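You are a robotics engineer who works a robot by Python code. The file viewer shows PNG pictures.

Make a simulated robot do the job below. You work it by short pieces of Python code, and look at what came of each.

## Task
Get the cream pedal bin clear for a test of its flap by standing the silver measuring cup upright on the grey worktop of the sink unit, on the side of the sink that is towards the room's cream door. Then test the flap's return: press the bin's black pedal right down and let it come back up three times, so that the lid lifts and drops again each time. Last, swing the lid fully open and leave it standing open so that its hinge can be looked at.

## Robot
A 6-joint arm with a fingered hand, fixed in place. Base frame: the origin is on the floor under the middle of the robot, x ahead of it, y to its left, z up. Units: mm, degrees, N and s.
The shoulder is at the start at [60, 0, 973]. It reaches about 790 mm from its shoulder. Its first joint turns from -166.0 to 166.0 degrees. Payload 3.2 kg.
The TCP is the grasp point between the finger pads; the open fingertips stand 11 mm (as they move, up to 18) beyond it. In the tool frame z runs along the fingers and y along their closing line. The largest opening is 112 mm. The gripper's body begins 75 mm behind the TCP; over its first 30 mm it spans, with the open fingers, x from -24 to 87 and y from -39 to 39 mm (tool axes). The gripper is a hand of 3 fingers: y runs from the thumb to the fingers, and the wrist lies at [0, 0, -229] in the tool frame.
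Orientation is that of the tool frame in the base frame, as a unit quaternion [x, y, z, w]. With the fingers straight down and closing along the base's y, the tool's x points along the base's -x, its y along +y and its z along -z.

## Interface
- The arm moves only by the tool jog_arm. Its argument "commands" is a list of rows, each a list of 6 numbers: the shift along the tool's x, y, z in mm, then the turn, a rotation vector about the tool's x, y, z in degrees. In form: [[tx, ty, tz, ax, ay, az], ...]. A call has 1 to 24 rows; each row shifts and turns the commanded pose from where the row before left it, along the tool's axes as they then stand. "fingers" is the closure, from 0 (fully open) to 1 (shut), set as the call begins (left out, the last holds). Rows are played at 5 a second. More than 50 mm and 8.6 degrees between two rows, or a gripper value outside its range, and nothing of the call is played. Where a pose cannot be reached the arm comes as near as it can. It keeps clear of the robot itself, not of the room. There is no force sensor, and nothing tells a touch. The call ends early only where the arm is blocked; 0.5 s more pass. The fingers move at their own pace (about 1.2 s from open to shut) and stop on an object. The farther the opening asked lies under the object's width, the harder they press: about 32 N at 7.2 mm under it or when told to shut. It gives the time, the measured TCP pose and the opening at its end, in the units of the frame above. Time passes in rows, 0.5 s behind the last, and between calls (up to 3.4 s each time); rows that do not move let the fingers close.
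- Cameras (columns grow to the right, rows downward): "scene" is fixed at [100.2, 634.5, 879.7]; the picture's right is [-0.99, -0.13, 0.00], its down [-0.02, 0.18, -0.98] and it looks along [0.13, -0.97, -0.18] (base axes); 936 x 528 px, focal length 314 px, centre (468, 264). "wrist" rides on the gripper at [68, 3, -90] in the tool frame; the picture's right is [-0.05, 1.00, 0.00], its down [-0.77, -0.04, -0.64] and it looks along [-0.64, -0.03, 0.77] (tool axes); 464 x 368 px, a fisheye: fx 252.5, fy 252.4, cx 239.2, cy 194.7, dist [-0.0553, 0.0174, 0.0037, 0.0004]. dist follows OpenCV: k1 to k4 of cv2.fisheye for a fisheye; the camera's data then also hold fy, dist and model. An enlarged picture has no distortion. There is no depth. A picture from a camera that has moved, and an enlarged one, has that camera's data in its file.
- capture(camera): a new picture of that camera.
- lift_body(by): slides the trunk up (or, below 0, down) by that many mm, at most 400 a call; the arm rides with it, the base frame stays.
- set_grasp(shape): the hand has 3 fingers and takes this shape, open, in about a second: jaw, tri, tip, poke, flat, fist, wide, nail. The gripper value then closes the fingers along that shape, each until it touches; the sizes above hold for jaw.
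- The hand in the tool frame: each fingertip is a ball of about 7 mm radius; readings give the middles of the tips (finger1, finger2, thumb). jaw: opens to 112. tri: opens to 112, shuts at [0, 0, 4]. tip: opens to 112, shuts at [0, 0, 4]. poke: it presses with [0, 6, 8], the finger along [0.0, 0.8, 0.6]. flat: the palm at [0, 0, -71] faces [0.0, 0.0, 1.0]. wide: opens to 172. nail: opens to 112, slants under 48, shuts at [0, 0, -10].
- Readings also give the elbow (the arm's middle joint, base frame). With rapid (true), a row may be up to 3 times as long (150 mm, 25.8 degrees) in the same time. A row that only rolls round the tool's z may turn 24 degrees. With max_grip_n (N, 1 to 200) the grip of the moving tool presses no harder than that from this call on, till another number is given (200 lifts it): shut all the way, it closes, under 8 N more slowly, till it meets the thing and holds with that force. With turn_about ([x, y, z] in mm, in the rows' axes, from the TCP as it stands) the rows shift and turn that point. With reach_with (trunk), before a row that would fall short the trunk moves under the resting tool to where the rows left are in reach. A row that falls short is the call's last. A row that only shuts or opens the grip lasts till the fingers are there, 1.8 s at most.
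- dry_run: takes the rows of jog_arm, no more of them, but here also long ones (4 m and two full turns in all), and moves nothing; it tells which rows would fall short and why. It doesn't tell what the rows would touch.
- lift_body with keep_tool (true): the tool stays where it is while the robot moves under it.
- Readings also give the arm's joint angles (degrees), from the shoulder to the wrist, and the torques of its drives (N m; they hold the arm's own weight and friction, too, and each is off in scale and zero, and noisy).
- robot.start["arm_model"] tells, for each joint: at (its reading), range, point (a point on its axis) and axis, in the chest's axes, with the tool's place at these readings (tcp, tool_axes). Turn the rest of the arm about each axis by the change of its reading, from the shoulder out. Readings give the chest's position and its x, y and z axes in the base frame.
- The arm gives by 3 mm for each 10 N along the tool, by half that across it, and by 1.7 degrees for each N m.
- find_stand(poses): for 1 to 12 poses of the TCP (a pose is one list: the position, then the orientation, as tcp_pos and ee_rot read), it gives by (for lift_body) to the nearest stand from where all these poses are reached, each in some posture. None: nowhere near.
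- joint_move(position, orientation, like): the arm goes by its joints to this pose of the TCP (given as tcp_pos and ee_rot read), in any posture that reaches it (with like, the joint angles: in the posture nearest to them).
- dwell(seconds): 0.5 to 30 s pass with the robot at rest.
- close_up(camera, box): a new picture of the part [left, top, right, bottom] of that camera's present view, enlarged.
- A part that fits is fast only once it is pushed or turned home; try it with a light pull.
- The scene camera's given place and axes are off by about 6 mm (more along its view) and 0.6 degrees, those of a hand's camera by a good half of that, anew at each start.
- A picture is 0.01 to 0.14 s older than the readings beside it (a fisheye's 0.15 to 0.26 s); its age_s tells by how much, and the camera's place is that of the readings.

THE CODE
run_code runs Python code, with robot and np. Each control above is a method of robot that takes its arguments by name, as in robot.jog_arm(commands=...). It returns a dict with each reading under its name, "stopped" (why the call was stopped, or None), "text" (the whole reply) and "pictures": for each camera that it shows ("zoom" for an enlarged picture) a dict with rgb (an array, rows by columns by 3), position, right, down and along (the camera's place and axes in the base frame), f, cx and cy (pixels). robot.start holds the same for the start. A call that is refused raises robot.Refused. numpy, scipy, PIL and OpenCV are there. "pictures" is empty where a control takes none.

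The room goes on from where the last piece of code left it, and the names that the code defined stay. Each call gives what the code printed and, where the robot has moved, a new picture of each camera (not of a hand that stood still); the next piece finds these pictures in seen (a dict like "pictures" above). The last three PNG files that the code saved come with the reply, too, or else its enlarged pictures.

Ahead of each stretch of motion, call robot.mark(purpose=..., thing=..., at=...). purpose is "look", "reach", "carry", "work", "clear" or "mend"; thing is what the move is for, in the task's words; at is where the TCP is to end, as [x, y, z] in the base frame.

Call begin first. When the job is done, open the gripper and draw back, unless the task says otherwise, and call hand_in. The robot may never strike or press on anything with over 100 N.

Request:
begin()

```text
The code runs in /workdir/runs/start0.
clock: 0.0
tcp_pos: [380.4, -41.1, 1175.3]
ee_rot: [0.001, 1.0, 0.001, 0.003]
finger_gap: 112.0
shape: jaw
fingertips: [[10.0, 61.1, 5.8], [-10.7, 61.5, 5.2], [0.0, -62.9, 4.3]]
joint angles: [7.5, 14.9, 0.0, 47.0, -73.5, 163.3, -170.9]
joint torques: [-0.26, -10.18, -1.41, -2.97, -0.01, 0.01, 0.05]
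elbow: [166.6, -16.6, 1252.2]
trunk travel left (down, up): [-456.0, 134.0]
chest position: [0.4, 0.1, 973.7]
chest axes: [[1.0, 0.0, 0.0], [0.0, 1.0, -0.0001], [0.0, 0.0001, 1.0]]
at 0 s; pictures: scene, wrist
```

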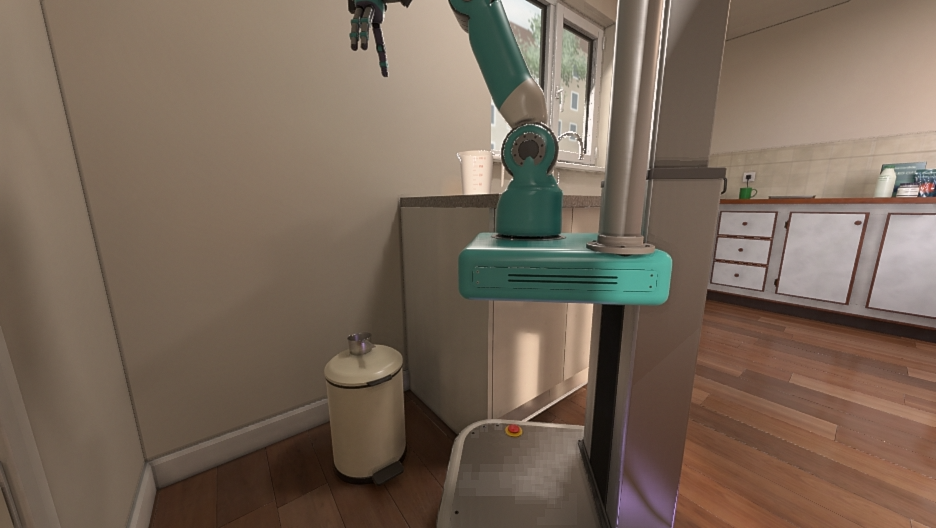

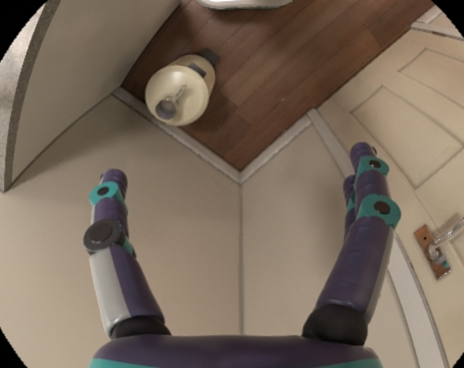

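```python
print(robot.start.keys())
for k,v in robot.start.items():
    if k not in('pictures',): print(k, v)
for c,p in robot.start['pictures'].items():
    print(c,{k:v for k,v in p.items() if k!='rgb'})
z1=robot.close_up(camera='scene',box=[300,315,436,495])
z2=robot.close_up(camera='scene',box=[380,100,640,260])
z3=robot.close_up(camera='wrist',box=[130,35,240,140])
for z in (z1,z2,z3):
    print(z['text']); print({k:v for k,v in z['pictures']['zoom'].items() if k!='rgb'}, z['pictures']['zoom']['rgb'].shape)
```

```text
dict_keys(['stopped', 'text', 'clock', 'tcp_pos', 'ee_rot', 'finger_gap', 'shape', 'fingertips', 'joint angles', 'joint torques', 'elbow', 'trunk travel left (down, up)', 'chest position', 'chest axes', 'pictures', 'arm_model'])
stopped None
text clock: 0.0
tcp_pos: [380.4, -41.1, 1175.3]
ee_rot: [0.001, 1.0, 0.001, 0.003]
finger_gap: 112.0
shape: jaw
fingertips: [[10.0, 61.1, 5.8], [-10.7, 61.5, 5.2], [0.0, -62.9, 4.3]]
joint angles: [7.5, 14.9, 0.0, 47.0, -73.5, 163.3, -170.9]
joint torques: [-0.26, -10.18, -1.41, -2.97, -0.01, 0.01, 0.05]
elbow: [166.6, -16.6, 1252.2]
trunk travel left (down, up): [-456.0, 134.0]
chest position: [0.4, 0.1, 973.7]
chest axes: [[1.0, 0.0, 0.0], [0.0, 1.0, -0.0001], [0.0, 0.0001, 1.0]]
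clock 0.0
tcp_pos [380.4, -41.1, 1175.3]
ee_rot [0.001, 1.0, 0.001, 0.003]
finger_gap 112.0
shape jaw
fingertips [[10.0, 61.1, 5.8], [-10.7, 61.5, 5.2], [0.0, -62.9, 4.3]]
joint angles [7.5, 14.9, 0.0, 47.0, -73.5, 163.3, -170.9]
joint torques [-0.26, -10.18, -1.41, -2.97, -0.01, 0.01, 0.05]
elbow [166.6, -16.6, 1252.2]
trunk travel left (down, up) [-456.0, 134.0]
chest position [0.4, 0.1, 973.7]
chest axes [[1.0, 0.0, 0.0], [0.0, 1.0, -0.0001], [0.0, 0.0001, 1.0]]
arm_model {'at': [7.45, 14.88, 0.0, 47.03, -73.49, 163.31, -170.91], 'range': [[-164.0, 164.0], [-84.0, 118.0], [0.0, 0.0], [2.0, 147.0], [-164.0, 164.0], [-164.0, 164.0], [-172.0, 172.0]], 'point': [[60.0, 0.0, -152.2], [60.0, -0.1, 0.1], [82.6, -3.0, 85.8], [167.8, -14.2, 277.2], [225.1, -21.7, 346.5], [380.5, -42.0, 430.1], [380.8, -41.9, 360.1]], 'axis': [[0.0, 0.0001, -1.0], [0.1297, 0.9916, 0.0], [0.0, 0.0, 0.0], [0.1297, 0.9916, 0.0], [0.8748, -0.1145, 0.4708], [0.857, 0.1361, -0.497], [0.0034, 0.0021, -1.0]], 'slides': [False, False, False, False, False, False, False], 'tcp': [381.3, -41.5, 201.4], 'tool_axes': [[-1.0, 0.002, -0.0034], [0.002, 1.0, 0.0021], [0.0034, 0.0021, -1.0]]}
scene {'position': array([100.2, 634.5, 879.7]), 'right': array([-0.9914, -0.1307,  0.    ]), 'down': array([-0.024 ,  0.1818, -0.983 ]), 'along': array([ 0.1285, -0.9746, -0.1834]), 'f': 314.3, 'cx': 468.0, 'cy': 264.0, 'age_s': 0.025}
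wrist {'position': array([ 314.2,  -39.5, 1264.5]), 'right': array([0.0498, 0.9987, 0.0022]), 'down': array([ 0.7684, -0.0397,  0.6387]), 'along': array([ 0.6381, -0.0302, -0.7694]), 'f': 252.5, 'cx': 239.2, 'cy': 194.7, 'fy': 252.4, 'dist': array([-0.0553,  0.0174,  0.0037,  0.0004]), 'model': 'fisheye', 'age_s': 0.244}
2.93 times; it has an f, cx and cy of its own
{'position': array([100.2, 634.5, 879.7]), 'right': array([-0.9914, -0.1307,  0.    ]), 'down': array([-0.024 ,  0.1818, -0.983 ]), 'along': array([ 0.1285, -0.9746, -0.1834]), 'f': 922.0, 'cx': 761.3, 'cy': -149.6, 'age_s': 0.025} (528, 936, 3)
3.30 times; it has an f, cx and cy of its own
{'position': array([100.2, 634.5, 879.7]), 'right': array([-0.9914, -0.1307,  0.    ]), 'down': array([-0.024 ,  0.1818, -0.983 ]), 'along': array([ 0.1285, -0.9746, -0.1834]), 'f': 1037.3, 'cx': 329.4, 'cy': 541.2, 'age_s': 0.025} (528, 936, 3)
3.02 times; it has an f, cx and cy of its own
{'position': array([ 314.2,  -39.5, 1264.5]), 'right': array([0.0498, 0.9987, 0.0022]), 'down': array([ 0.7684, -0.0397,  0.6387]), 'along': array([ 0.6381, -0.0302, -0.7694]), 'f': 762.8, 'cx': 446.4, 'cy': 632.2, 'age_s': 0.244} (464, 464, 3)
at 0 s; pictures: 002_zoom.png, 003_zoom.png, 004_zoom.png
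```

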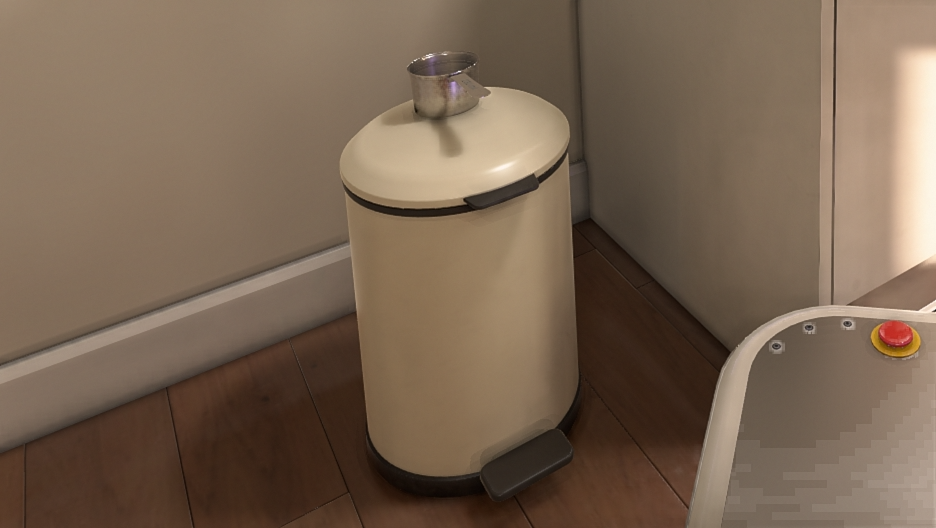

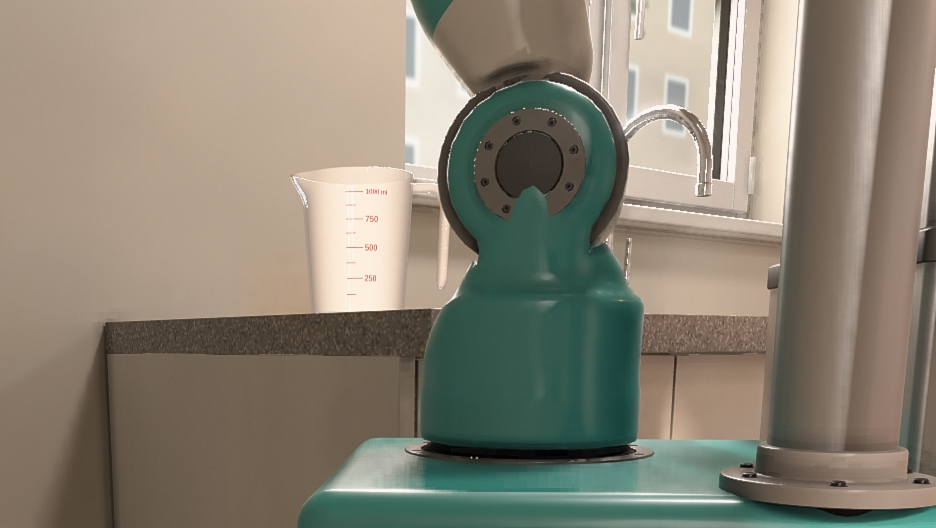

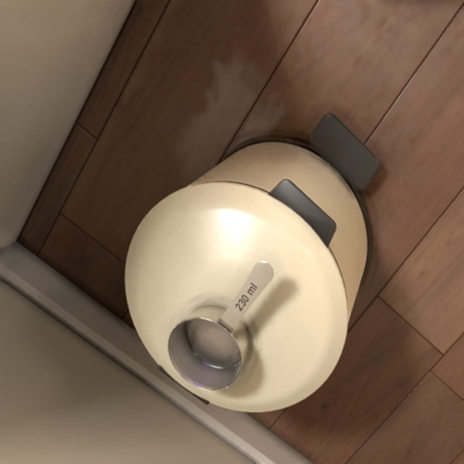

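```python
import cv2
from scipy.spatial.transform import Rotation as Rot
from PIL import Image
np.set_printoptions(precision=1,suppress=True)
def ray(p,u,v):
    if p.get('model')=='fisheye':
        K=np.array([[p['f'],0,p['cx']],[0,p['fy'],p['cy']],[0,0,1.]])
        xy=cv2.fisheye.undistortPoints(np.array([[[u,v]]],float),K,np.array(p['dist'],float))[0,0]
    else: xy=((u-p['cx'])/p['f'],(v-p['cy'])/p['f'])
    d=xy[0]*np.array(p['right'])+xy[1]*np.array(p['down'])+np.array(p['along'])
    return np.array(p['position'],float),d/np.linalg.norm(d)
def proj(p,X):
    X=np.atleast_2d(X).astype(float)-p['position']
    c=np.stack([X@p['right'],X@p['down'],X@p['along']],1)
    if p.get('model')=='fisheye':
        r=np.hypot(c[:,0],c[:,1]); th=np.arctan2(r,c[:,2]); k=p['dist']
        td=th*(1+k[0]*th**2+k[1]*th**4+k[2]*th**6+k[3]*th**8)
        return np.stack([p['cx']+p['f']*td*c[:,0]/r,p['cy']+p['fy']*td*c[:,1]/r],1)
    return np.stack([p['cx']+p['f']*c[:,0]/c[:,2],p['cy']+p['f']*c[:,1]/c[:,2]],1)
def onz(p,u,v,z):
    o,d=ray(p,u,v); return o+d*(z-o[2])/d[2]
def tri(*obs):
    A=np.zeros((3,3));b=np.zeros(3);R=[]
    for p,u,v in obs:
        o,d=ray(p,u,v);M=np.eye(3)-np.outer(d,d);A+=M;b+=M@o;R.append((o,M))
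    X=np.linalg.solve(A,b)
    return X,[round(float(np.linalg.norm(M@(X-o))),1) for o,M in R]
Z1,Z2,Z3=[z['pictures']['zoom'] for z in (z1,z2,z3)]
S0=robot.start['pictures']['scene'];W0=robot.start['pictures']['wrist']
print('cup rim',tri((Z1,442,65),(Z3,205,353)))
print('handle tip',tri((Z1,487,94),(Z3,266,263)))
print('tab a',tri((Z1,473,209),(Z3,336,225)))
print('tab b',tri((Z1,538,184),(Z3,286,179)))
print('pedal a',tri((Z1,495,495),(Z3,381,164)))
print('pedal b',tri((Z1,574,452),(Z3,329,112)))
za=robot.close_up(camera='scene',box=[320,322,410,395])['pictures']['zoom']
zb=robot.close_up(camera='scene',box=[330,430,420,495])['pictures']['zoom']
zc=robot.close_up(camera='wrist',box=[140,60,215,135])['pictures']['zoom']
```

```text
cup rim (array([ 595.7, -311.4,  440.1]), [1.5, 1.5])
handle tip (array([ 505.5, -226.3,  449.9]), [0.8, 0.8])
tab a (array([ 496. , -164.6,  356. ]), [1.4, 1.4])
tab b (array([ 447.9, -210.2,  360.4]), [1.0, 1.0])
pedal a (array([ 481.5, -135.9,   50.8]), [2.3, 2.3])
pedal b (array([ 418.7, -198.3,   50.8]), [2.8, 2.8])
at 0 s; pictures: 005_zoom.png, 006_zoom.png, 007_zoom.png
```

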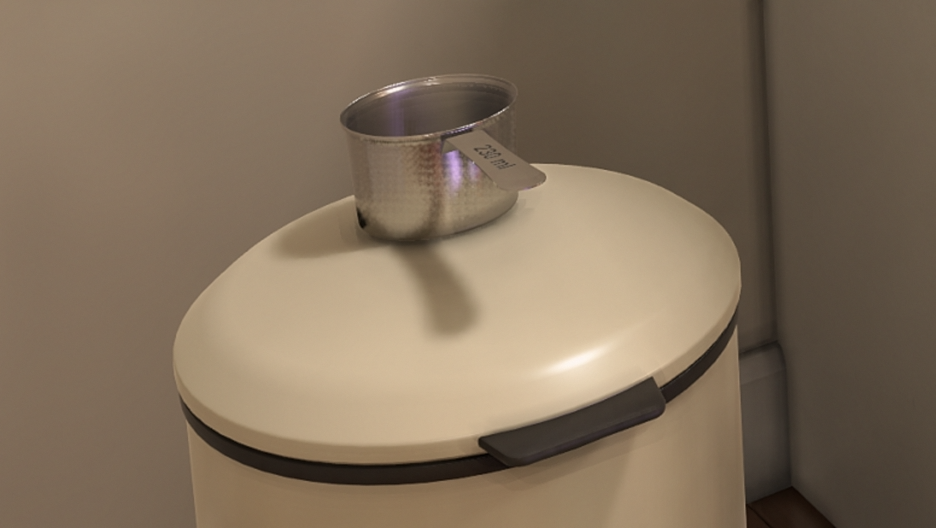

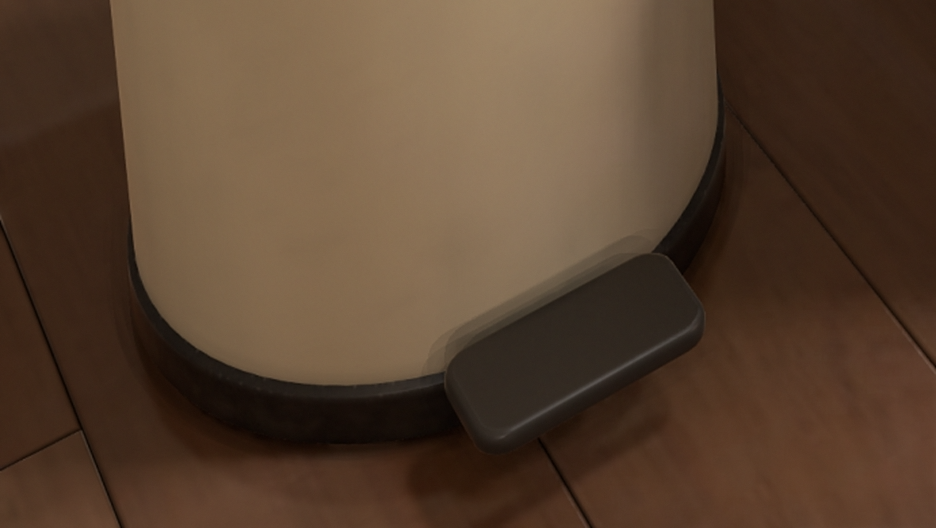

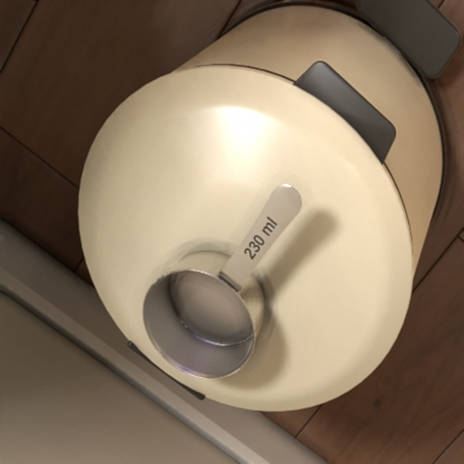

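```python
from scipy.optimize import least_squares
def fitcircle(obs,x0,tilt=False):
    def res(x):
        r=[]
        n=np.array([x[4],x[5],1.]) if tilt else np.array([0,0,1.]); n/=np.linalg.norm(n)
        for p,pts in obs:
            for u,v in pts:
                o,d=ray(p,u,v); X=o+d*((x[:3]-o)@n)/(d@n)
                r.append((np.linalg.norm(X-x[:3])-x[3])*abs(d@n)**.5)
        return r
    s=least_squares(res,x0); return s.x,np.abs(s.fun).max()
cupobs=[(za,[(340,119),(360,100),(400,82),(450,74),(495,77),(518,92),(505,110),(470,126),(420,138),(380,140),(352,133)]),(zc,[(143,312),(152,286),(175,272),(190,269),(240,293),(253,320),(255,340),(243,366),(213,378),(180,371),(155,348)])]
print(fitcircle(cupobs,[595,-311,440,40]))
print(fitcircle(cupobs,[595,-311,440,40,0,0],True)[0].round(3).tolist())
lidobs=[(za,[(174,365),(185,400),(230,435),(300,457),(400,461),(470,452),(680,368),(725,330),(741,290)]),(zc,[(78,210),(90,145),(130,95),(180,70),(230,65),(280,77),(395,190),(412,250),(400,320),(360,375),(300,406),(250,410),(130,340),(90,275)])]
print('lid',fitcircle(lidobs,[560,-270,360,120]))
print('handle tip',tri((za,526,186),(zc,290,186)))
print('handle root',tri((za,463,134),(zc,232,276)))
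print('tab corners',tri((za,513,463),(zc,396,130)),tri((za,665,405),(zc,319,61)))
print('tab inner',tri((za,479,439),(zc,383,163)),tri((za,653,378),(zc,294,84)))
zd=robot.close_up(camera='wrist',box=[170,35,235,100])['pictures']['zoom']
ze=robot.close_up(camera='wrist',box=[0,0,130,200])['pictures']['zoom']
zf=robot.close_up(camera='wrist',box=[280,0,464,300])['pictures']['zoom']
```

```text
(array([ 595.5, -310.9,  442.5,   38.8]), np.float64(2.259555457961476))
[595.659, -310.997, 442.455, 39.501, 0.046, -0.013]
lid (array([ 573.6, -291.2,  351.2,  125. ]), np.float64(2.6625252558887773))
handle tip (array([ 507.6, -226. ,  447.7]), [1.7, 1.7])
handle root (array([ 562.7, -279. ,  444.5]), [0.5, 0.5])
tab corners (array([ 493.8, -164.7,  356.9]), [0.8, 0.8]) (array([ 447.7, -211.5,  358.8]), [1.4, 1.4])
tab inner (array([ 514.2, -177. ,  358.6]), [0.9, 0.9]) (array([ 460.6, -231.3,  359. ]), [1.3, 1.3])
at 0 s; pictures: 008_zoom.png, 009_zoom.png, 010_zoom.png
```

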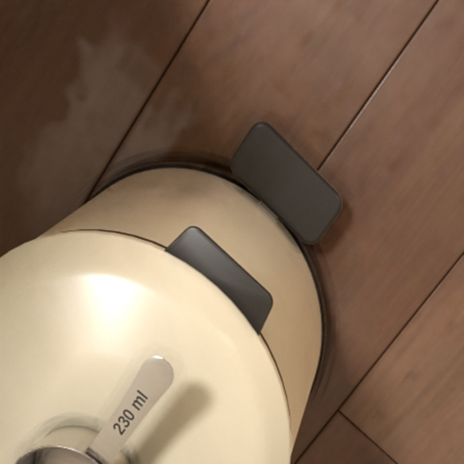

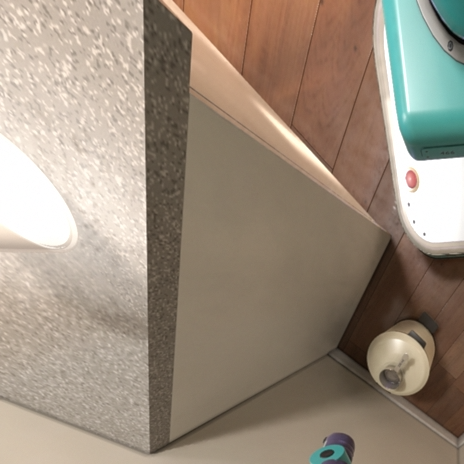

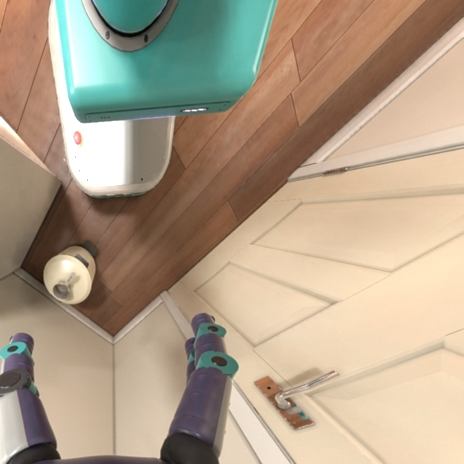

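```python
for z in (zd,ze,zf): print({k:v for k,v in z.items() if k!='rgb'})
print('top back corner',tri((Z2,105,322),(ze,150,453)))
print('bottom back corner',tri((Z2,108,353),(ze,168,444)))
print('front top corner?',tri((Z2,433,309),(ze,143,-20)))
print('front bottom corner?',tri((Z2,425,356),(ze,192,33)))
print('jug spout',tri((Z2,292,176),(ze,75,240)))
print('floor', [onz(ze,u,v,0) for u,v in [(390,237),(330,353)]], [onz(Z1,u,v,0) for u,v in [(591,218),(730,351)]])
print('pedal',[tri((zb,*a),(zd,*b)) for a,b in [((487,447),(343,203)),((704,320),(261,121)),((657,254),(230,166)),((445,365),(311,245))]])
zg=robot.close_up(camera='wrist',box=[0,0,100,100])['pictures']['zoom']
zh=robot.close_up(camera='wrist',box=[0,60,60,200])['pictures']['zoom']
zi=robot.close_up(camera='scene',box=[440,135,520,215])['pictures']['zoom']
```

```text
{'position': array([ 314.2,  -39.5, 1264.5]), 'right': array([0., 1., 0.]), 'down': array([ 0.8, -0. ,  0.6]), 'along': array([ 0.6, -0. , -0.8]), 'f': 1205.7, 'cx': 446.5, 'cy': 942.5, 'age_s': 0.244}
{'position': array([ 314.2,  -39.5, 1264.5]), 'right': array([0., 1., 0.]), 'down': array([ 0.8, -0. ,  0.6]), 'along': array([ 0.6, -0. , -0.8]), 'f': 213.1, 'cx': 456.8, 'cy': 456.8, 'age_s': 0.244}
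{'position': array([ 314.2,  -39.5, 1264.5]), 'right': array([0., 1., 0.]), 'down': array([ 0.8, -0. ,  0.6]), 'along': array([ 0.6, -0. , -0.8]), 'f': 163.8, 'cx': 112.4, 'cy': 351.2, 'age_s': 0.244}
top back corner (array([ 566.5, -697.4,  912.4]), [4.2, 4.2])
bottom back corner (array([ 569.6, -706.5,  872.7]), [2.0, 2.0])
front top corner? (array([ 130.1, -265.3,  912.1]), [0.6, 0.6])
front bottom corner? (array([ 134.7, -266.9,  873.8]), [2.4, 2.4])
jug spout (array([ 269. , -335.5, 1030.4]), [7.0, 7.0])
floor [array([ 163.7, -307. ,    0. ]), array([ 587.9, -746.8,    0. ])] [array([ 562.1, -708. ,    0. ]), array([ 283.1, -434.5,    0. ])]
pedal [(array([ 482.2, -136.6,   45.4]), [2.8, 2.8]), (array([ 419.2, -198.5,   49.4]), [2.9, 2.9]), (array([ 449.9, -230.1,   46.9]), [2.9, 2.9]), (array([ 512.7, -168.2,   46.5]), [2.7, 2.7])]
at 0 s; pictures: 011_zoom.png, 012_zoom.png, 013_zoom.png
```

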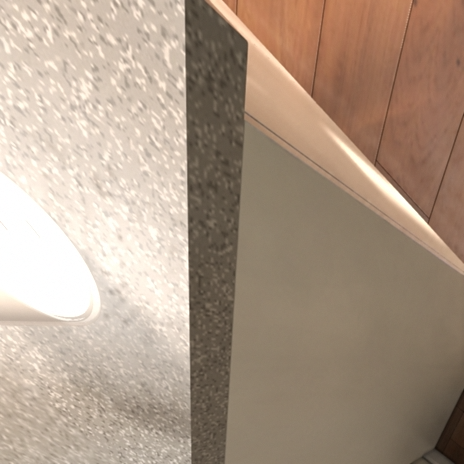

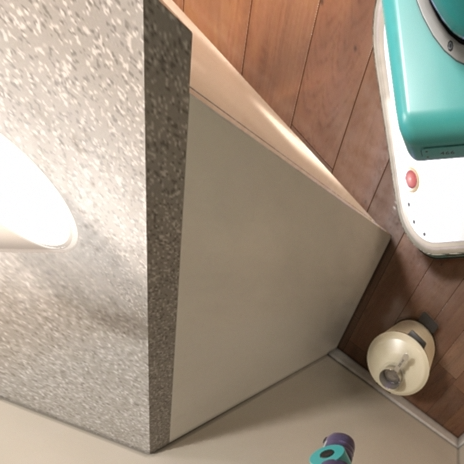

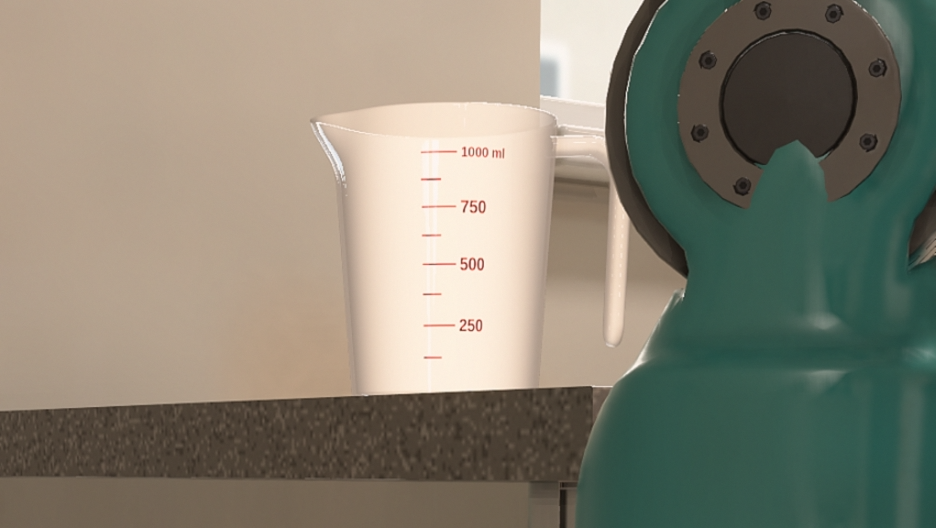

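```python
A=np.array([1,-1,0])/2**.5; B=np.array([-1,-1,0])/2**.5; UP=np.array([0,0,1.])
def ab(X): X=np.array(X); return np.array([X@A,X@B,X[2]])
def xyz(a,b,z): return a*A+b*B+z*UP
for uv in [(101,305),(90,320),(60,320),(95,280),(70,235)]:
    print(uv,onz(zg,*uv,912),ab(onz(zg,*uv,912)))
for uv in [(357,394),(540,387),(312,121),(556,118),(435,103),(612,345)]:
    o,d=ray(zi,*uv)
    print(uv,[ (o+d*(y-o[1])/d[1]).round().tolist() for y in (-400,-450,-500,-550)])
print('edge',[ab(onz(ze,u,v,912)) for u,v in [(143,0),(146,200),(148,350),(150,453),(0,402)]])
print('skirting',[ab(onz(S0,u,v,0)) for u,v in [(157,488),(250,454),(325,424)]])
print('base',[onz(Z1,u,v,0) for u,v in [(400,488),(440,497)]])
print(ab([595.5,-310.9,442]),ab([573.6,-291.2,351]),ab([507.6,-226,447]),ab([466,-183.4,47]))
print('tap',[ (lambda o,d:[(ab(o+d*t)).round().tolist() for t in (1400,1600,1800,2000)])(*ray(Z2,*uv)) for uv in [(703,195),(610,240)]])
```

```text
(101, 305) [ 254.  -472.9  912. ] [514.  154.8 912. ]
(90, 320) [ 262.5 -494.3  912. ] [535.2 163.9 912. ]
(60, 320) [ 261.2 -521.7  912. ] [553.6 184.2 912. ]
(95, 280) [ 239.5 -460.4  912. ] [494.9 156.1 912. ]
(70, 235) [ 215.7 -451.4  912. ] [471.7 166.7 912. ]
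(357, 394) [[252.0, -400.0, 914.0], [260.0, -450.0, 915.0], [267.0, -500.0, 917.0], [274.0, -550.0, 919.0]]
(540, 387) [[162.0, -400.0, 917.0], [165.0, -450.0, 918.0], [168.0, -500.0, 920.0], [171.0, -550.0, 922.0]]
(312, 121) [[274.0, -400.0, 1042.0], [282.0, -450.0, 1050.0], [291.0, -500.0, 1058.0], [299.0, -550.0, 1066.0]]
(556, 118) [[156.0, -400.0, 1041.0], [159.0, -450.0, 1049.0], [162.0, -500.0, 1057.0], [165.0, -550.0, 1065.0]]
(435, 103) [[214.0, -400.0, 1050.0], [220.0, -450.0, 1058.0], [225.0, -500.0, 1066.0], [231.0, -550.0, 1074.0]]
(612, 345) [[128.0, -400.0, 936.0], [129.0, -450.0, 939.0], [131.0, -500.0, 942.0], [132.0, -550.0, 945.0]]
edge [array([288.9,  96.5, 912. ]), array([424.4,  96.6, 912. ]), array([623.8,  97. , 912. ]), array([892.4,  96.6, 912. ]), array([912.7, 291.1, 912. ])]
skirting [array([ 894.5, -784.6,    0. ]), array([ 882.6, -541.6,    0. ]), array([ 886.6, -287.3,    0. ])]
base [array([ 610.2, -178.4,    0. ]), array([ 561. , -173.4,    0. ])]
[ 640.9 -201.2  442. ] [ 611.5 -199.7  351. ] [ 518.7 -199.1  447. ] [ 459.2 -199.8   47. ]
tap [[[388.0, 638.0, 1062.0], [497.0, 804.0, 1087.0], [607.0, 969.0, 1113.0], [716.0, 1134.0, 1139.0]], [[478.0, 580.0, 1012.0], [600.0, 738.0, 1031.0], [722.0, 895.0, 1050.0], [845.0, 1052.0, 1069.0]]]
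at 0 s; pictures: none, as the robot has not moved
```

```python
AM=robot.start['arm_model']
q0=np.array(AM['at']); PT=np.array(AM['point']); AX=np.array(AM['axis'])
Rt0=np.array(AM['tool_axes']).T
print(Rt0.round(4).tolist(), Rot.from_quat(robot.start['ee_rot']).as_matrix().round(4).tolist())
JI=[0,1,3,4,5,6]
def fk(q,h):
    R=np.eye(3);t=np.zeros(3);pts={}
    for i in JI:
        pts[i]=R@PT[i]+t+[0,0,h]
        Ri=Rot.from_rotvec(AX[i]/np.linalg.norm(AX[i])*np.radians(q[i]-q0[i])).as_matrix()
        t=t+R@(PT[i]-Ri@PT[i]);R=R@Ri
    return R@np.array(AM['tcp'])+t+[0,0,h],R@Rt0,pts
def ik(p,R,h,qs):
    qs=np.array(qs,float)
    def res(x):
        q=qs.copy();q[JI]=x;P,Rm,_=fk(q,h)
        return np.r_[P-p,Rot.from_matrix(Rm@R.T).as_rotvec()*300,(x-qs[JI])*1e-3]
    s=least_squares(res,qs[JI]);q=qs.copy();q[JI]=s.x
    return q,np.linalg.norm(s.fun[:6])
def ori(az,tilt,roll=0):
    # fingers point down, tilted by tilt towards azimuth az; roll 0: camera on the robot's side
    d=np.array([np.cos(np.radians(az)),np.sin(np.radians(az)),0]);t=np.radians(tilt)
    z=np.sin(t)*d-np.cos(t)*UP;x=-np.cos(t)*d-np.sin(t)*UP
    return np.stack([x,np.cross(z,x),z],1)@Rot.from_euler('z',roll,degrees=True).as_matrix()
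from scipy.interpolate import CubicSpline,PchipInterpolator
from scipy.spatial.transform import RotationSpline,Slerp
def path(wps,step=40,astep=7,ease=True,nmin=2):
    P=np.array([w[0] for w in wps],float);Rs=Rot.from_matrix(np.array([w[1] for w in wps]))
    seg=[max(np.linalg.norm(P[i+1]-P[i])/step,np.degrees((Rs[i].inv()*Rs[i+1]).magnitude())/astep,1e-3) for i in range(len(P)-1)]
    s=np.r_[0,np.cumsum(seg)]
    fp=PchipInterpolator(s,P) if len(P)>2 else (lambda u:P[0]+np.outer(u/s[-1],P[1]-P[0]))
    fr=Slerp(s,Rs)
    u=np.linspace(0,s[-1],600);pp=fp(u);rr=fr(u)
    c=np.r_[0,np.cumsum(np.maximum(np.linalg.norm(np.diff(pp,axis=0),axis=1)/step,np.degrees((rr[:-1].inv()*rr[1:]).magnitude())/astep))]
    L=c[-1]
    if ease and L>2.5:
        n=int(np.ceil(L+2*0.85));w=np.ones(n);w[0]=w[-1]=.4;w[1]=w[-2]=.75
    else: n=max(nmin,int(np.ceil(L)));w=np.ones(n)
    uu=np.clip(np.interp(np.cumsum(w)/w.sum()*L,c,u),0,s[-1])
    return list(zip(fp(uu),fr(uu).as_matrix()))
def torows(p,R,poses):
    rows=[]
    for P,Rm in poses:
        rows.append(np.r_[R.T@(P-p),np.degrees(Rot.from_matrix(R.T@Rm).as_rotvec())].round(3).tolist());p,R=P,Rm
    return rows
last=robot.start
def cur(): return np.array(last['tcp_pos'],float),Rot.from_quat(last['ee_rot']).as_matrix()
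def simpath(poses,h,q,every=1):
    for i,(P,Rm) in enumerate(poses):
        q,e=ik(P,Rm,h,q);pts=fk(q,h)[2]
        if i%every==0 or i==len(poses)-1: print(i,P.round(),q.round(),'err %.1f'%e,'elbow',pts[3].round(),'wrist',pts[5].round())
    return q
CUP=np.array([595.5,-311,442.5])
Rg=ori(-22,25); G=CUP+[0,0,-22]
for h in (700,):
    p,R=cur();p=p+[0,0,h-973.7]
    ps=path([(p,R),(G-Rg[:,2]*110,Rg),(G,Rg)])
    qg=simpath(ps,h,q0,2)
    Rp=ori(-75,25);T=xyz(360,205,947)
    for h2 in (700,850,950):
        print(h2); q,e=ik(T,Rp,h2,[75,15,0,60,-50,120,-140]);print(q,e,fk(q,h2)[2][3])
```

```text
[[-1.0, 0.002, 0.0034], [0.002, 1.0, 0.0021], [-0.0034, 0.0021, -1.0]] [[-1.0, 0.002, 0.006], [0.002, 1.0, 0.002], [-0.006, 0.002, -1.0]]
0 [385. -53. 892.] [   9.   14.    0.   51.  -62.  151. -161.] err 0.0 elbow [161. -17. 980.] wrist [ 381.  -53. 1120.]
2 [ 406. -101.  847.] [  17.   12.    0.   64.  -42.  123. -145.] err 0.0 elbow [153. -28. 982.] wrist [ 389.  -98. 1075.]
4 [ 431. -152.  791.] [  23.   15.    0.   74.  -30.  100. -137.] err 0.0 elbow [160. -43. 977.] wrist [ 400. -144. 1018.]
6 [ 458. -196.  732.] [  28.   20.    0.   79.  -21.   81. -131.] err 0.0 elbow [179. -62. 966.] wrist [ 412. -184.  956.]
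8 [ 487. -235.  669.] [  30.   28.    0.   82.  -13.   64. -126.] err 0.0 elbow [205. -85. 946.] wrist [ 426. -216.  889.]
10 [ 516. -266.  602.] [  32.   37.    0.   82.   -6.   48. -121.] err 0.0 elbow [ 235. -110.  915.] wrist [ 442. -240.  817.]
12 [ 547. -290.  533.] [  33.   49.    0.   78.    0.   35. -117.] err 0.0 elbow [ 266. -132.  870.] wrist [ 459. -256.  742.]
14 [ 578. -306.  462.] [  32.   63.    0.   65.    1.   32. -116.] err 0.0 elbow [ 296. -149.  804.] wrist [ 488. -269.  669.]
16 [ 596. -311.  420.] [  32.   73.    0.   53.   -0.   34. -115.] err 0.0 elbow [ 309. -154.  754.] wrist [ 506. -275.  628.]
700
[  85.4   16.     0.    38.6  -39.8  125.7 -142.9] 2.6907825198807627e-05 [  69.1 -113.7  975.1]
850
[  85.4    1.9    0.    93.4  -14.5   70.8 -121.5] 4.425973843164911e-05 [  63.4  -43.7 1144.5]
950
[  85.4    4.8    0.   112.    -4.7   45.  -116.7] 5.832385896957129e-05 [  64.6  -58.5 1241.9]
at 0 s; pictures: none, as the robot has not moved
```

```python
def show(r):
    global last
    last=r
    print({k:r[k] for k in ('clock','stopped','tcp_pos','ee_rot','finger_gap','joint angles','joint torques','chest position')})
cmd=None
def go(wps,fingers=None,step=40,astep=7,ease=True,start=None,hold=0,**kw):
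    global cmd
    p,R=start if start is not None else (cmd if cmd is not None else cur())
    ps=path([(p,R)]+wps,step,astep,ease)
    rows=torows(p,R,ps)+[[0]*6]*hold
    assert len(rows)<=24,len(rows)
    if fingers is not None: kw['fingers']=fingers
    r=robot.jog_arm(commands=rows,**kw);show(r)
    cmd=ps[-1] if r['stopped'] is None else None
    P,Rm=cur();print(len(rows),'rows; err',P-ps[-1][0],'%.2f deg'%np.degrees(Rot.from_matrix(Rm.T@ps[-1][1]).magnitude()))
    return r
def dry(wps,step=40,astep=7,start=None):
    p,R=start if start is not None else (cmd if cmd is not None else cur())
    rows=torows(p,R,path([(p,R)]+wps,step,astep))
    r=robot.dry_run(commands=rows);print(len(rows),r['text'])
PRE=G-Rg[:,2]*105
robot.mark(purpose='reach',thing='silver measuring cup',at=G.round().tolist())
show(robot.lift_body(by=-215))
dry([(PRE,Rg),(G,Rg)])
r=go([(PRE,Rg)])
print(r['text'])
```

```text
{'clock': 3.1, 'stopped': None, 'tcp_pos': [381.4, -39.8, 960.5], 'ee_rot': [0.001, 1.0, 0.001, 0.003], 'finger_gap': 112.0, 'joint angles': [7.4, 14.5, 0.0, 48.0, -71.3, 161.0, -168.7], 'joint torques': [-0.09, -9.95, -1.47, -2.74, 0.06, -0.04, 0.08], 'chest position': [-0.2, 0.2, 760.3]}
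19 every row is in reach
fingertips at the last pose, as now bent (base frame): [[611.0, -253.0, 410.0], [628.0, -260.0, 419.0], [572.0, -372.0, 416.0]]
{'clock': 6.7, 'stopped': None, 'tcp_pos': [554.1, -297.0, 514.4], 'ee_rot': [0.185, 0.959, -0.042, 0.21], 'finger_gap': 112.0, 'joint angles': [32.7, 59.4, 0.0, 75.2, 5.8, 24.9, -117.4], 'joint torques': [-0.1, -20.33, -1.3, -3.07, 0.1, -0.19, 0.0], 'chest position': [-0.2, 0.2, 760.3]}
16 rows; err [-0.3 -2.6 -1.3] 0.34 deg
clock: 6.7
tcp_pos: [554.1, -297.0, 514.4]
ee_rot: [0.185, 0.959, -0.042, 0.21]
finger_gap: 112.0
shape: jaw
fingertips: [[10.0, 61.1, 5.8], [-10.7, 61.5, 5.2], [0.0, -62.9, 4.3]]
joint angles: [32.7, 59.4, 0.0, 75.2, 5.8, 24.9, -117.4]
joint torques: [-0.1, -20.33, -1.3, -3.07, 0.1, -0.19, 0.0]
elbow: [290.7, -146.0, 883.4]
joints allow a turn about the tool's z of: [290.0, -50.0]
trunk travel left (down, up): [-241.0, 349.0]
chest position: [-0.2, 0.2, 760.3]
chest axes: [[1.0, 0.0, 0.0001], [0.0, 1.0, 0.0], [-0.0001, 0.0, 1.0]]
at 7 s; pictures: scene, wrist
```

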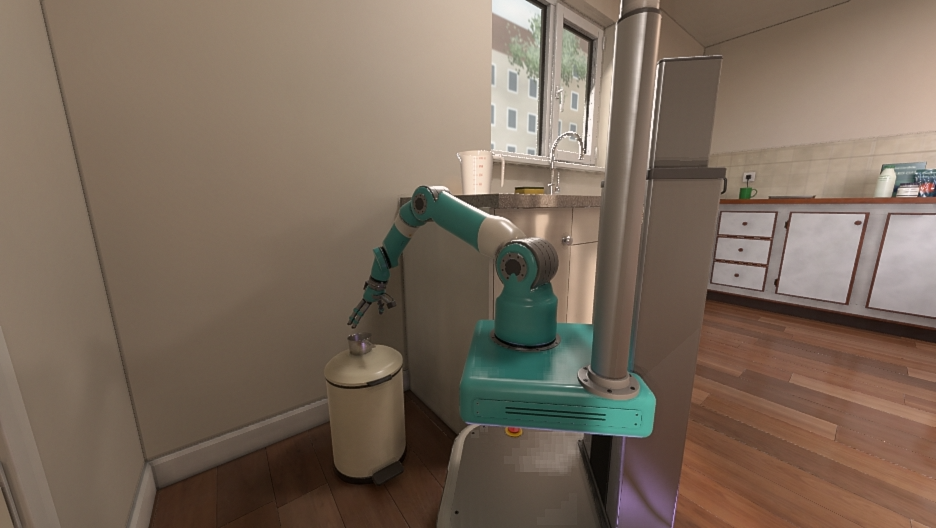

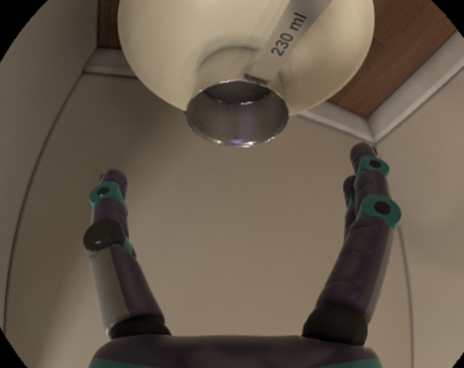

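```python
S1=seen['scene'];W1=seen['wrist']
def zoom(cam,box): return robot.close_up(camera=cam,box=box)['pictures']['zoom']
w1=zoom('wrist',[160,20,320,180])
s1=zoom('scene',[320,270,420,390])
s2=zoom('scene',[440,125,620,225])
th=np.linspace(0,2*np.pi,13)
print(proj(w1,CUP+39*np.stack([np.cos(th),np.sin(th),0*th],1)))
print(proj(s1,[cur()[0]+cur()[1]@np.array(t) for t in last['fingertips']]))
```

```text
[[276.9 404. ]
 [321.8 383.2]
 [351.2 348.5]
 [353.5 304.7]
 [319.5 263.7]
 [253.4 243. ]
 [180.3 253.9]
 [130.8 290.6]
 [118.3 335.6]
 [137.5 374.2]
 [176.9 399.5]
 [226.1 409.5]
 [276.9 404. ]]
[[401.6 254.1]
 [382.1 237.2]
 [519.4 192.5]]
at 7 s; pictures: 018_zoom.png, 019_zoom.png, 020_zoom.png
```

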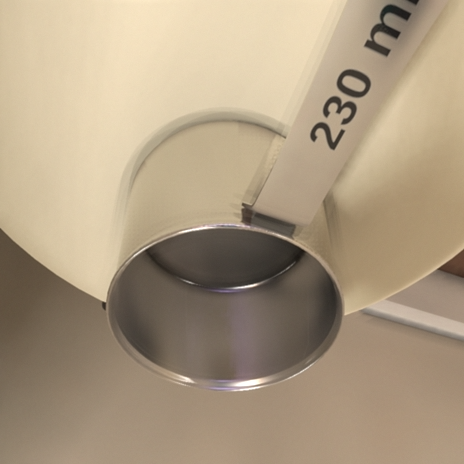

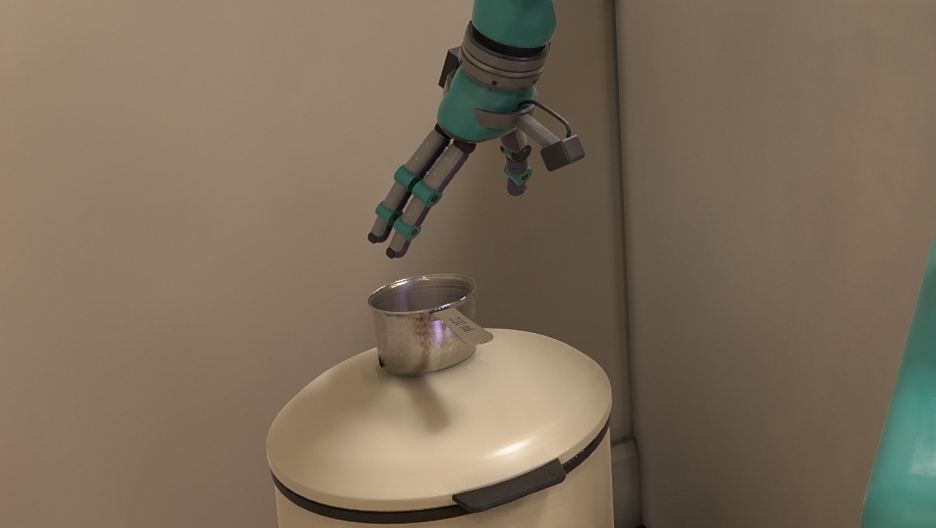

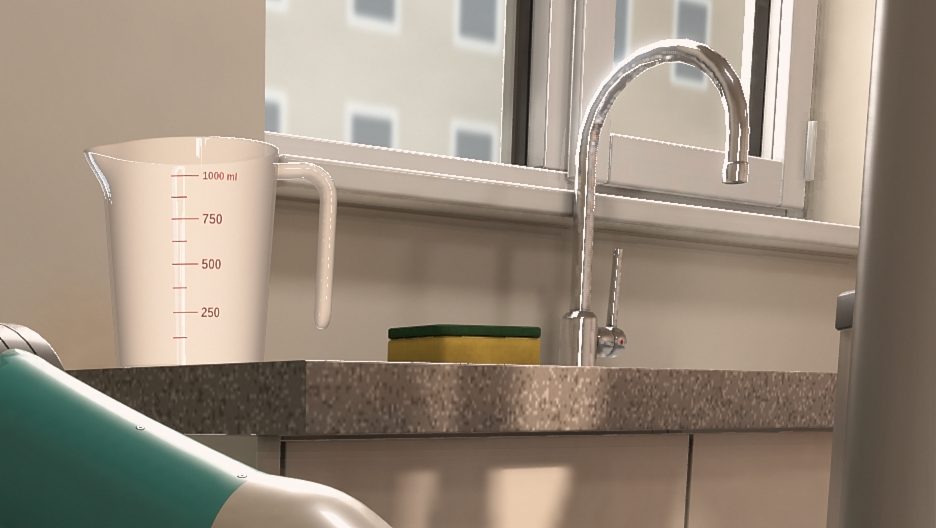

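```python
rim1=[(106,305),(118,270),(150,243),(185,229),(225,225),(300,243),(332,272),(344,305),(335,342),(300,373),(240,391),(180,384),(135,360),(113,332)]
print(fitcircle([(w1,rim1)]+cupobs[1:],[595,-311,440,40]))
print(fitcircle([(w1,rim1)]+cupobs,[595,-311,440,40]))
print(fitcircle([(w1,rim1)]+cupobs[:1],[595,-311,440,40]))
# base of the cup
print(fitcircle([(w1,[(135,170),(160,137),(195,122),(230,119),(270,127)]),(za,[(362,226),(380,238),(420,241),(470,232),(505,215),(518,198)])],[595,-311,385,35]))
for uv in [(388,330),(541,330),(430,324),(585,365)]:
    o,d=ray(s2,*uv)
    print(uv,[ ab(o+d*(y-o[1])/d[1]).round().tolist() for y in (-400,-500,-600,-700,-800)])
print(s2['f'])
```

```text
(array([ 600.4, -316.2,  428. ,   40.3]), np.float64(1.7986368703169857))
(array([ 593.1, -311.9,  440.9,   38.6]), np.float64(5.92190163827171))
(array([ 588.7, -310.5,  442.8,   37.3]), np.float64(4.564340712911102))
(array([ 591.5, -309.8,  395.4,   39.4]), np.float64(2.780897087123529))
(388, 330) [[345.0, 221.0, 935.0], [415.0, 293.0, 940.0], [484.0, 364.0, 945.0], [554.0, 436.0, 951.0], [624.0, 507.0, 956.0]]
(541, 330) [[280.0, 285.0, 934.0], [344.0, 363.0, 939.0], [407.0, 441.0, 945.0], [471.0, 519.0, 950.0], [535.0, 597.0, 955.0]]
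(430, 324) [[327.0, 239.0, 938.0], [395.0, 312.0, 944.0], [463.0, 385.0, 949.0], [531.0, 459.0, 955.0], [599.0, 532.0, 961.0]]
(585, 365) [[261.0, 304.0, 913.0], [323.0, 384.0, 917.0], [385.0, 464.0, 920.0], [447.0, 543.0, 923.0], [508.0, 623.0, 926.0]]
1634.5
at 7 s; pictures: none, as the robot has not moved
```

```python
def adj(p,x,kind):
    q=dict(p);C=np.stack([p['right'],p['down'],p['along']],1);d=x[:6] if kind=='s' else x[6:12]
    q['position']=np.array(p['position'])+C@d[:3];C2=C@Rot.from_rotvec(np.radians(d[3:])).as_matrix()
    q['right'],q['down'],q['along']=C2.T;return q
kind=lambda p:'s' if np.linalg.norm(np.array(p['position'])-S0['position'])<1 else 'w'
P1,R1=cur()
known=[(s1,P1+R1@np.array(t),uv) for t,uv in zip(last['fingertips'],[(397,250),(378,235),(517,187)])]
circles={'cup':([(w1,rim1)]+cupobs,[595,-311,440,39]),'lid':(lidobs,[573,-291,351,125])}
points={'ht':[(za,526,186),(zc,290,186)],'hr':[(za,463,134),(zc,232,276),(w1,278,213)],
 'tabA':[(za,513,463),(zc,396,130)],'tabB':[(za,665,405),(zc,319,61)],
 'pA':[(zb,487,447),(zd,343,203)],'pB':[(zb,704,320),(zd,261,121)],'pC':[(zb,657,254),(zd,230,166)],'pD':[(zb,445,365),(zd,311,245)],
 'wtb':[(Z2,105,322),(ze,150,453)],'wtf':[(s2,304,435),(zg,247,42)]}
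def bundle():
    x0=np.r_[np.zeros(12),np.concatenate([c[1] for c in circles.values()]),np.concatenate([tri(*o)[0] for o in points.values()])]
    sig=np.array([3.5,3.5,6,.35,.35,.35,2,2,3,.2,.2,.2])
    def res(x):
        r=list(x[:12]/sig);i=12
        for p,X,uv in known: r+=list((proj(adj(p,x,kind(p)),X)[0]-uv)/2.)
        for obs,_ in circles.values():
            c=x[i:i+4];i+=4
            for p,pts in obs:
                q=adj(p,x,kind(p))
                for u,v in pts:
                    o,d=ray(q,u,v);t=(c[2]-o[2])/d[2];X=o+d*t
                    r.append((np.linalg.norm(X-c[:3])-c[3])*abs(d[2])**.5/(0.6+t*0.0012))
        for obs in points.values():
            X=x[i:i+3];i+=3
            for p,u,v in obs: r+=list((proj(adj(p,x,kind(p)),X)[0]-[u,v])/4.)
        return r
    s=least_squares(res,x0);x=s.x;out={};i=12
    for k in circles: out[k]=x[i:i+4];i+=4
    for k in points: out[k]=x[i:i+3];i+=3
    print('cal',x[:12].round(2).tolist(),'cost',s.cost,len(s.fun))
    for k,v in out.items(): print(k,v,ab(v[:3]))
    return x[:12],out
CAL,OBJ=bundle()
cal=lambda p:adj(p,CAL,kind(p))
```

```text
cal [1.45, 0.6, -0.79, -0.27, 0.15, 0.32, 0.18, 3.44, 0.79, 0.31, -0.19, 0.04] cost 17.020888489445703 119
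cup [ 595.3 -315.2  436.3   38.9] [ 643.8 -198.   436.3]
lid [ 572.9 -295.3  345.1  125.8] [ 613.9 -196.3  345.1]
ht [ 507.7 -229.2  441.9] [ 521.1 -196.9  441.9]
hr [ 563.  -284.6  437.3] [ 599.4 -196.8  437.3]
tabA [ 493.3 -167.5  350.7] [ 467.3 -230.3  350.7]
tabB [ 446.7 -214.8  352. ] [ 467.8 -164.   352. ]
pA [ 481.7 -139.2   36.2] [ 439.  -242.2   36.2]
pB [ 418.2 -201.7   39.3] [ 438.4 -153.1   39.3]
pC [ 449.  -233.6   36.7] [ 482.7 -152.3   36.7]
pD [ 512.4 -171.    37.2] [ 483.3 -241.4   37.2]
wtb [ 568.6 -713.2  907.4] [906.4 102.3 907.4]
wtf [ 127.9 -273.6  867.6] [283.9 103.  867.6]
at 7 s; pictures: none, as the robot has not moved
```

```python
CUP=OBJ['cup'][:3].copy()
dg=np.array([np.cos(np.radians(-22)),np.sin(np.radians(-22)),0])
G=CUP+[0,0,-19]-2*dg
robot.mark(purpose='reach',thing='silver measuring cup',at=G.round().tolist())
r=go([(G,Rg)],step=28)
r=robot.jog_arm(commands=[[0]*6],fingers=1,max_grip_n=20);show(r);print(r['fingertips'])
s3=zoom('scene',[320,290,420,390]);w3=zoom('wrist',[100,40,400,340])
```

```text
{'clock': 8.3, 'stopped': None, 'tcp_pos': [592.9, -318.3, 416.1], 'ee_rot': [0.183, 0.959, -0.041, 0.21], 'finger_gap': 112.0, 'joint angles': [32.5, 84.0, 0.0, 43.8, 0.8, 32.5, -116.1], 'joint torques': [-0.29, -20.47, -1.49, -3.99, 0.08, -0.22, 0.07], 'chest position': [-0.3, 0.2, 760.3]}
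6 rows; err [-0.5 -3.8 -1.2] 0.47 deg
{'clock': 10.8, 'stopped': None, 'tcp_pos': [593.0, -318.2, 415.8], 'ee_rot': [0.184, 0.959, -0.043, 0.211], 'finger_gap': 68.7, 'joint angles': [32.5, 84.0, 0.0, 44.0, 0.9, 32.3, -116.1], 'joint torques': [0.0, -21.84, -1.51, -3.76, 0.04, -0.14, 0.01], 'chest position': [-0.2, 0.2, 760.3]}
[[9.9, 41.2, 4.5], [-10.0, 38.0, 4.4], [-0.5, -42.8, 3.9]]
at 11 s; pictures: scene, wrist, 023_zoom.png, 024_zoom.png
```

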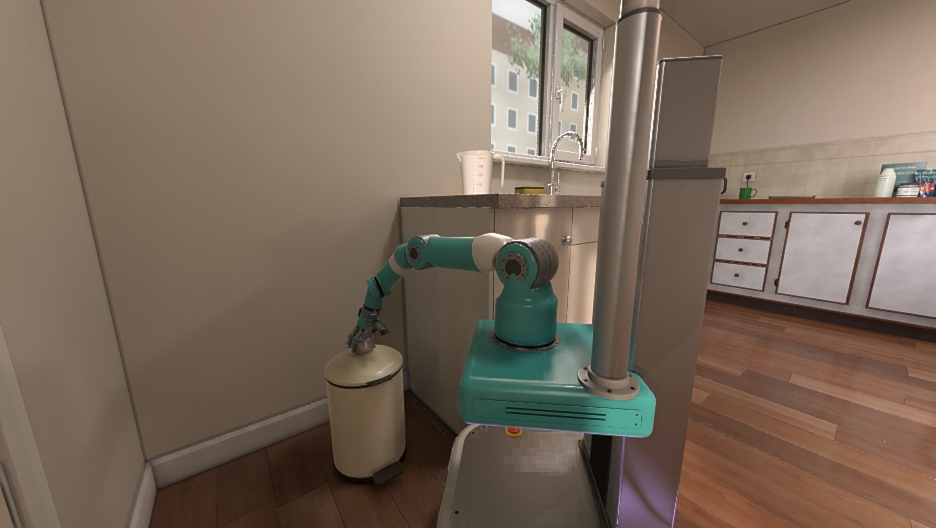

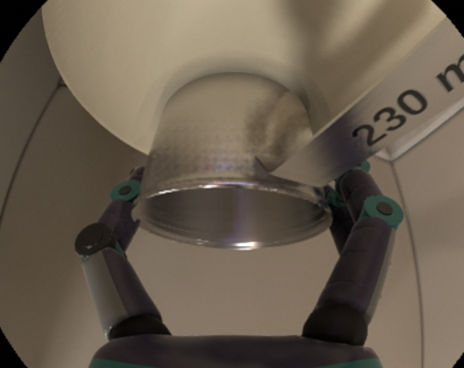

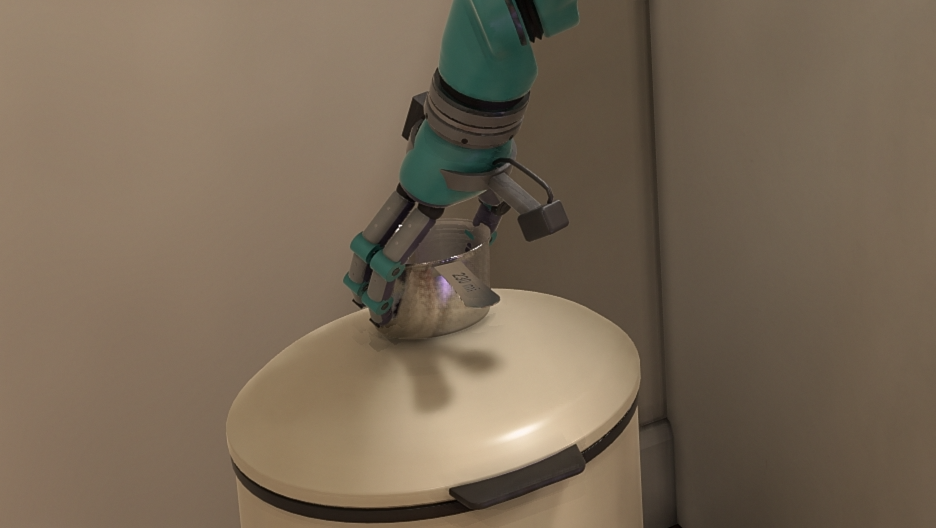

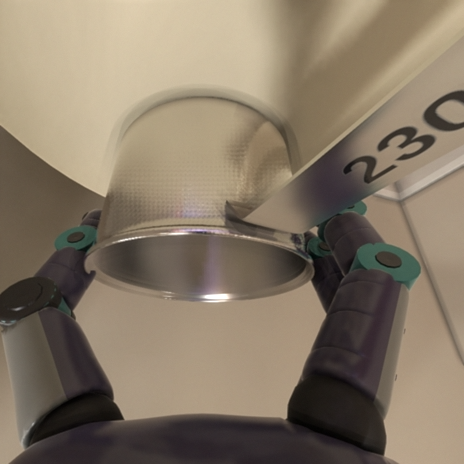

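```python
Pg,Rgm=cur();W2=seen['wrist']
rim3=[(85,264),(100,243),(140,230),(195,225),(250,233),(300,251),(316,268),(300,286),(260,298),(210,302),(150,296),(105,281)]
base3=[(125,130),(145,108),(175,98),(205,96),(240,103),(270,120),(285,140)]
Rp=ori(-72,25);HOV=xyz(325,125,1020)
robot.mark(purpose='carry',thing='silver measuring cup',at=xyz(355,175,942).round().tolist())
show(robot.lift_body(by=170));cmd=None
wl=zoom('wrist',[100,40,400,340])
p,R=cur()
wps=[(xyz(470,-110,900),ori(-40,25)),(xyz(360,10,1015),ori(-60,25)),(HOV,Rp)]
ps=path([(p,R)]+wps)
for P,_ in ps: print(ab(P),end=';')
simpath(ps,930,last['joint angles'],3)
dry(wps)
```

```text
{'clock': 13.3, 'stopped': None, 'tcp_pos': [591.2, -317.1, 584.5], 'ee_rot': [0.184, 0.959, -0.043, 0.211], 'finger_gap': 66.8, 'joint angles': [32.5, 83.6, 0.0, 44.3, 0.9, 32.3, -116.1], 'joint torques': [-0.06, -22.62, -1.31, -3.69, 0.06, -0.21, 0.05], 'chest position': [0.2, 1.1, 926.6]}
[ 636.5 -193.9  598.7];[ 625.3 -193.3  625. ];[ 609.5 -191.   659.7];[ 592.8 -186.8  693.7];[ 575.2 -180.8  727.1];[ 557.1 -172.9  759.8];[ 538.5 -163.   791.6];[ 519.7 -151.2  822.6];[ 500.7 -137.3  852.7];[ 481.9 -121.4  881.8];[ 463.4 -103.4  910. ];[444.8 -84.2 937.2];[425.5 -63.7 963. ];[405.1 -41.4 986.3];[ 383.1  -16.7 1005.2];[ 359.1   11.1 1015.1];[ 341.8   44.8 1017.8];[ 332.6   81.8 1019.4];[ 327.6  109.9 1019.9];[ 325.  125. 1020.];0 [ 587. -313.  599.] [  32.   80.    0.   51.    2.   29. -114.] err 0.0 elbow [ 312. -158.  950.] wrist [ 499. -275.  806.]
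3 [ 551. -287.  694.] [  31.   57.    0.   79.   -2.   23. -103.] err 0.0 elbow [ 288. -136. 1064.] wrist [ 466. -242.  901.]
6 [ 496. -266.  792.] [ 31.  35.   0.  97.  -9.  26. -93.] err 0.0 elbow [ 231. -102. 1151.] wrist [ 415. -213.  999.]
9 [ 427. -255.  882.] [ 34.  16.   0. 108. -13.  37. -91.] err 0.0 elbow [ 154.  -63. 1205.] wrist [ 351. -195. 1089.]
12 [ 346. -256.  963.] [ 40.  -1.   0. 110. -19.  53. -92.] err 0.0 elbow [  83.  -19. 1226.] wrist [ 282. -183. 1170.]
15 [ 246. -262. 1015.] [ 52. -14.   0. 112. -22.  67. -99.] err 0.0 elbow [  36.   30. 1225.] wrist [ 198. -178. 1222.]
18 [ 154. -309. 1020.] [  74.  -14.    0.  111.  -17.   68. -113.] err 0.0 elbow [  50.   35. 1225.] wrist [ 122. -218. 1227.]
19 [ 141. -318. 1020.] [  77.  -13.    0.  110.  -16.   68. -115.] err 0.0 elbow [  53.   31. 1226.] wrist [ 111. -226. 1227.]
20 every row is in reach
fingertips at the last pose, as now bent (base frame): [[178.0, -299.0, 1011.0], [180.0, -317.0, 1020.0], [102.0, -332.0, 1017.0]]
at 13 s; pictures: scene, wrist, 027_zoom.png
```

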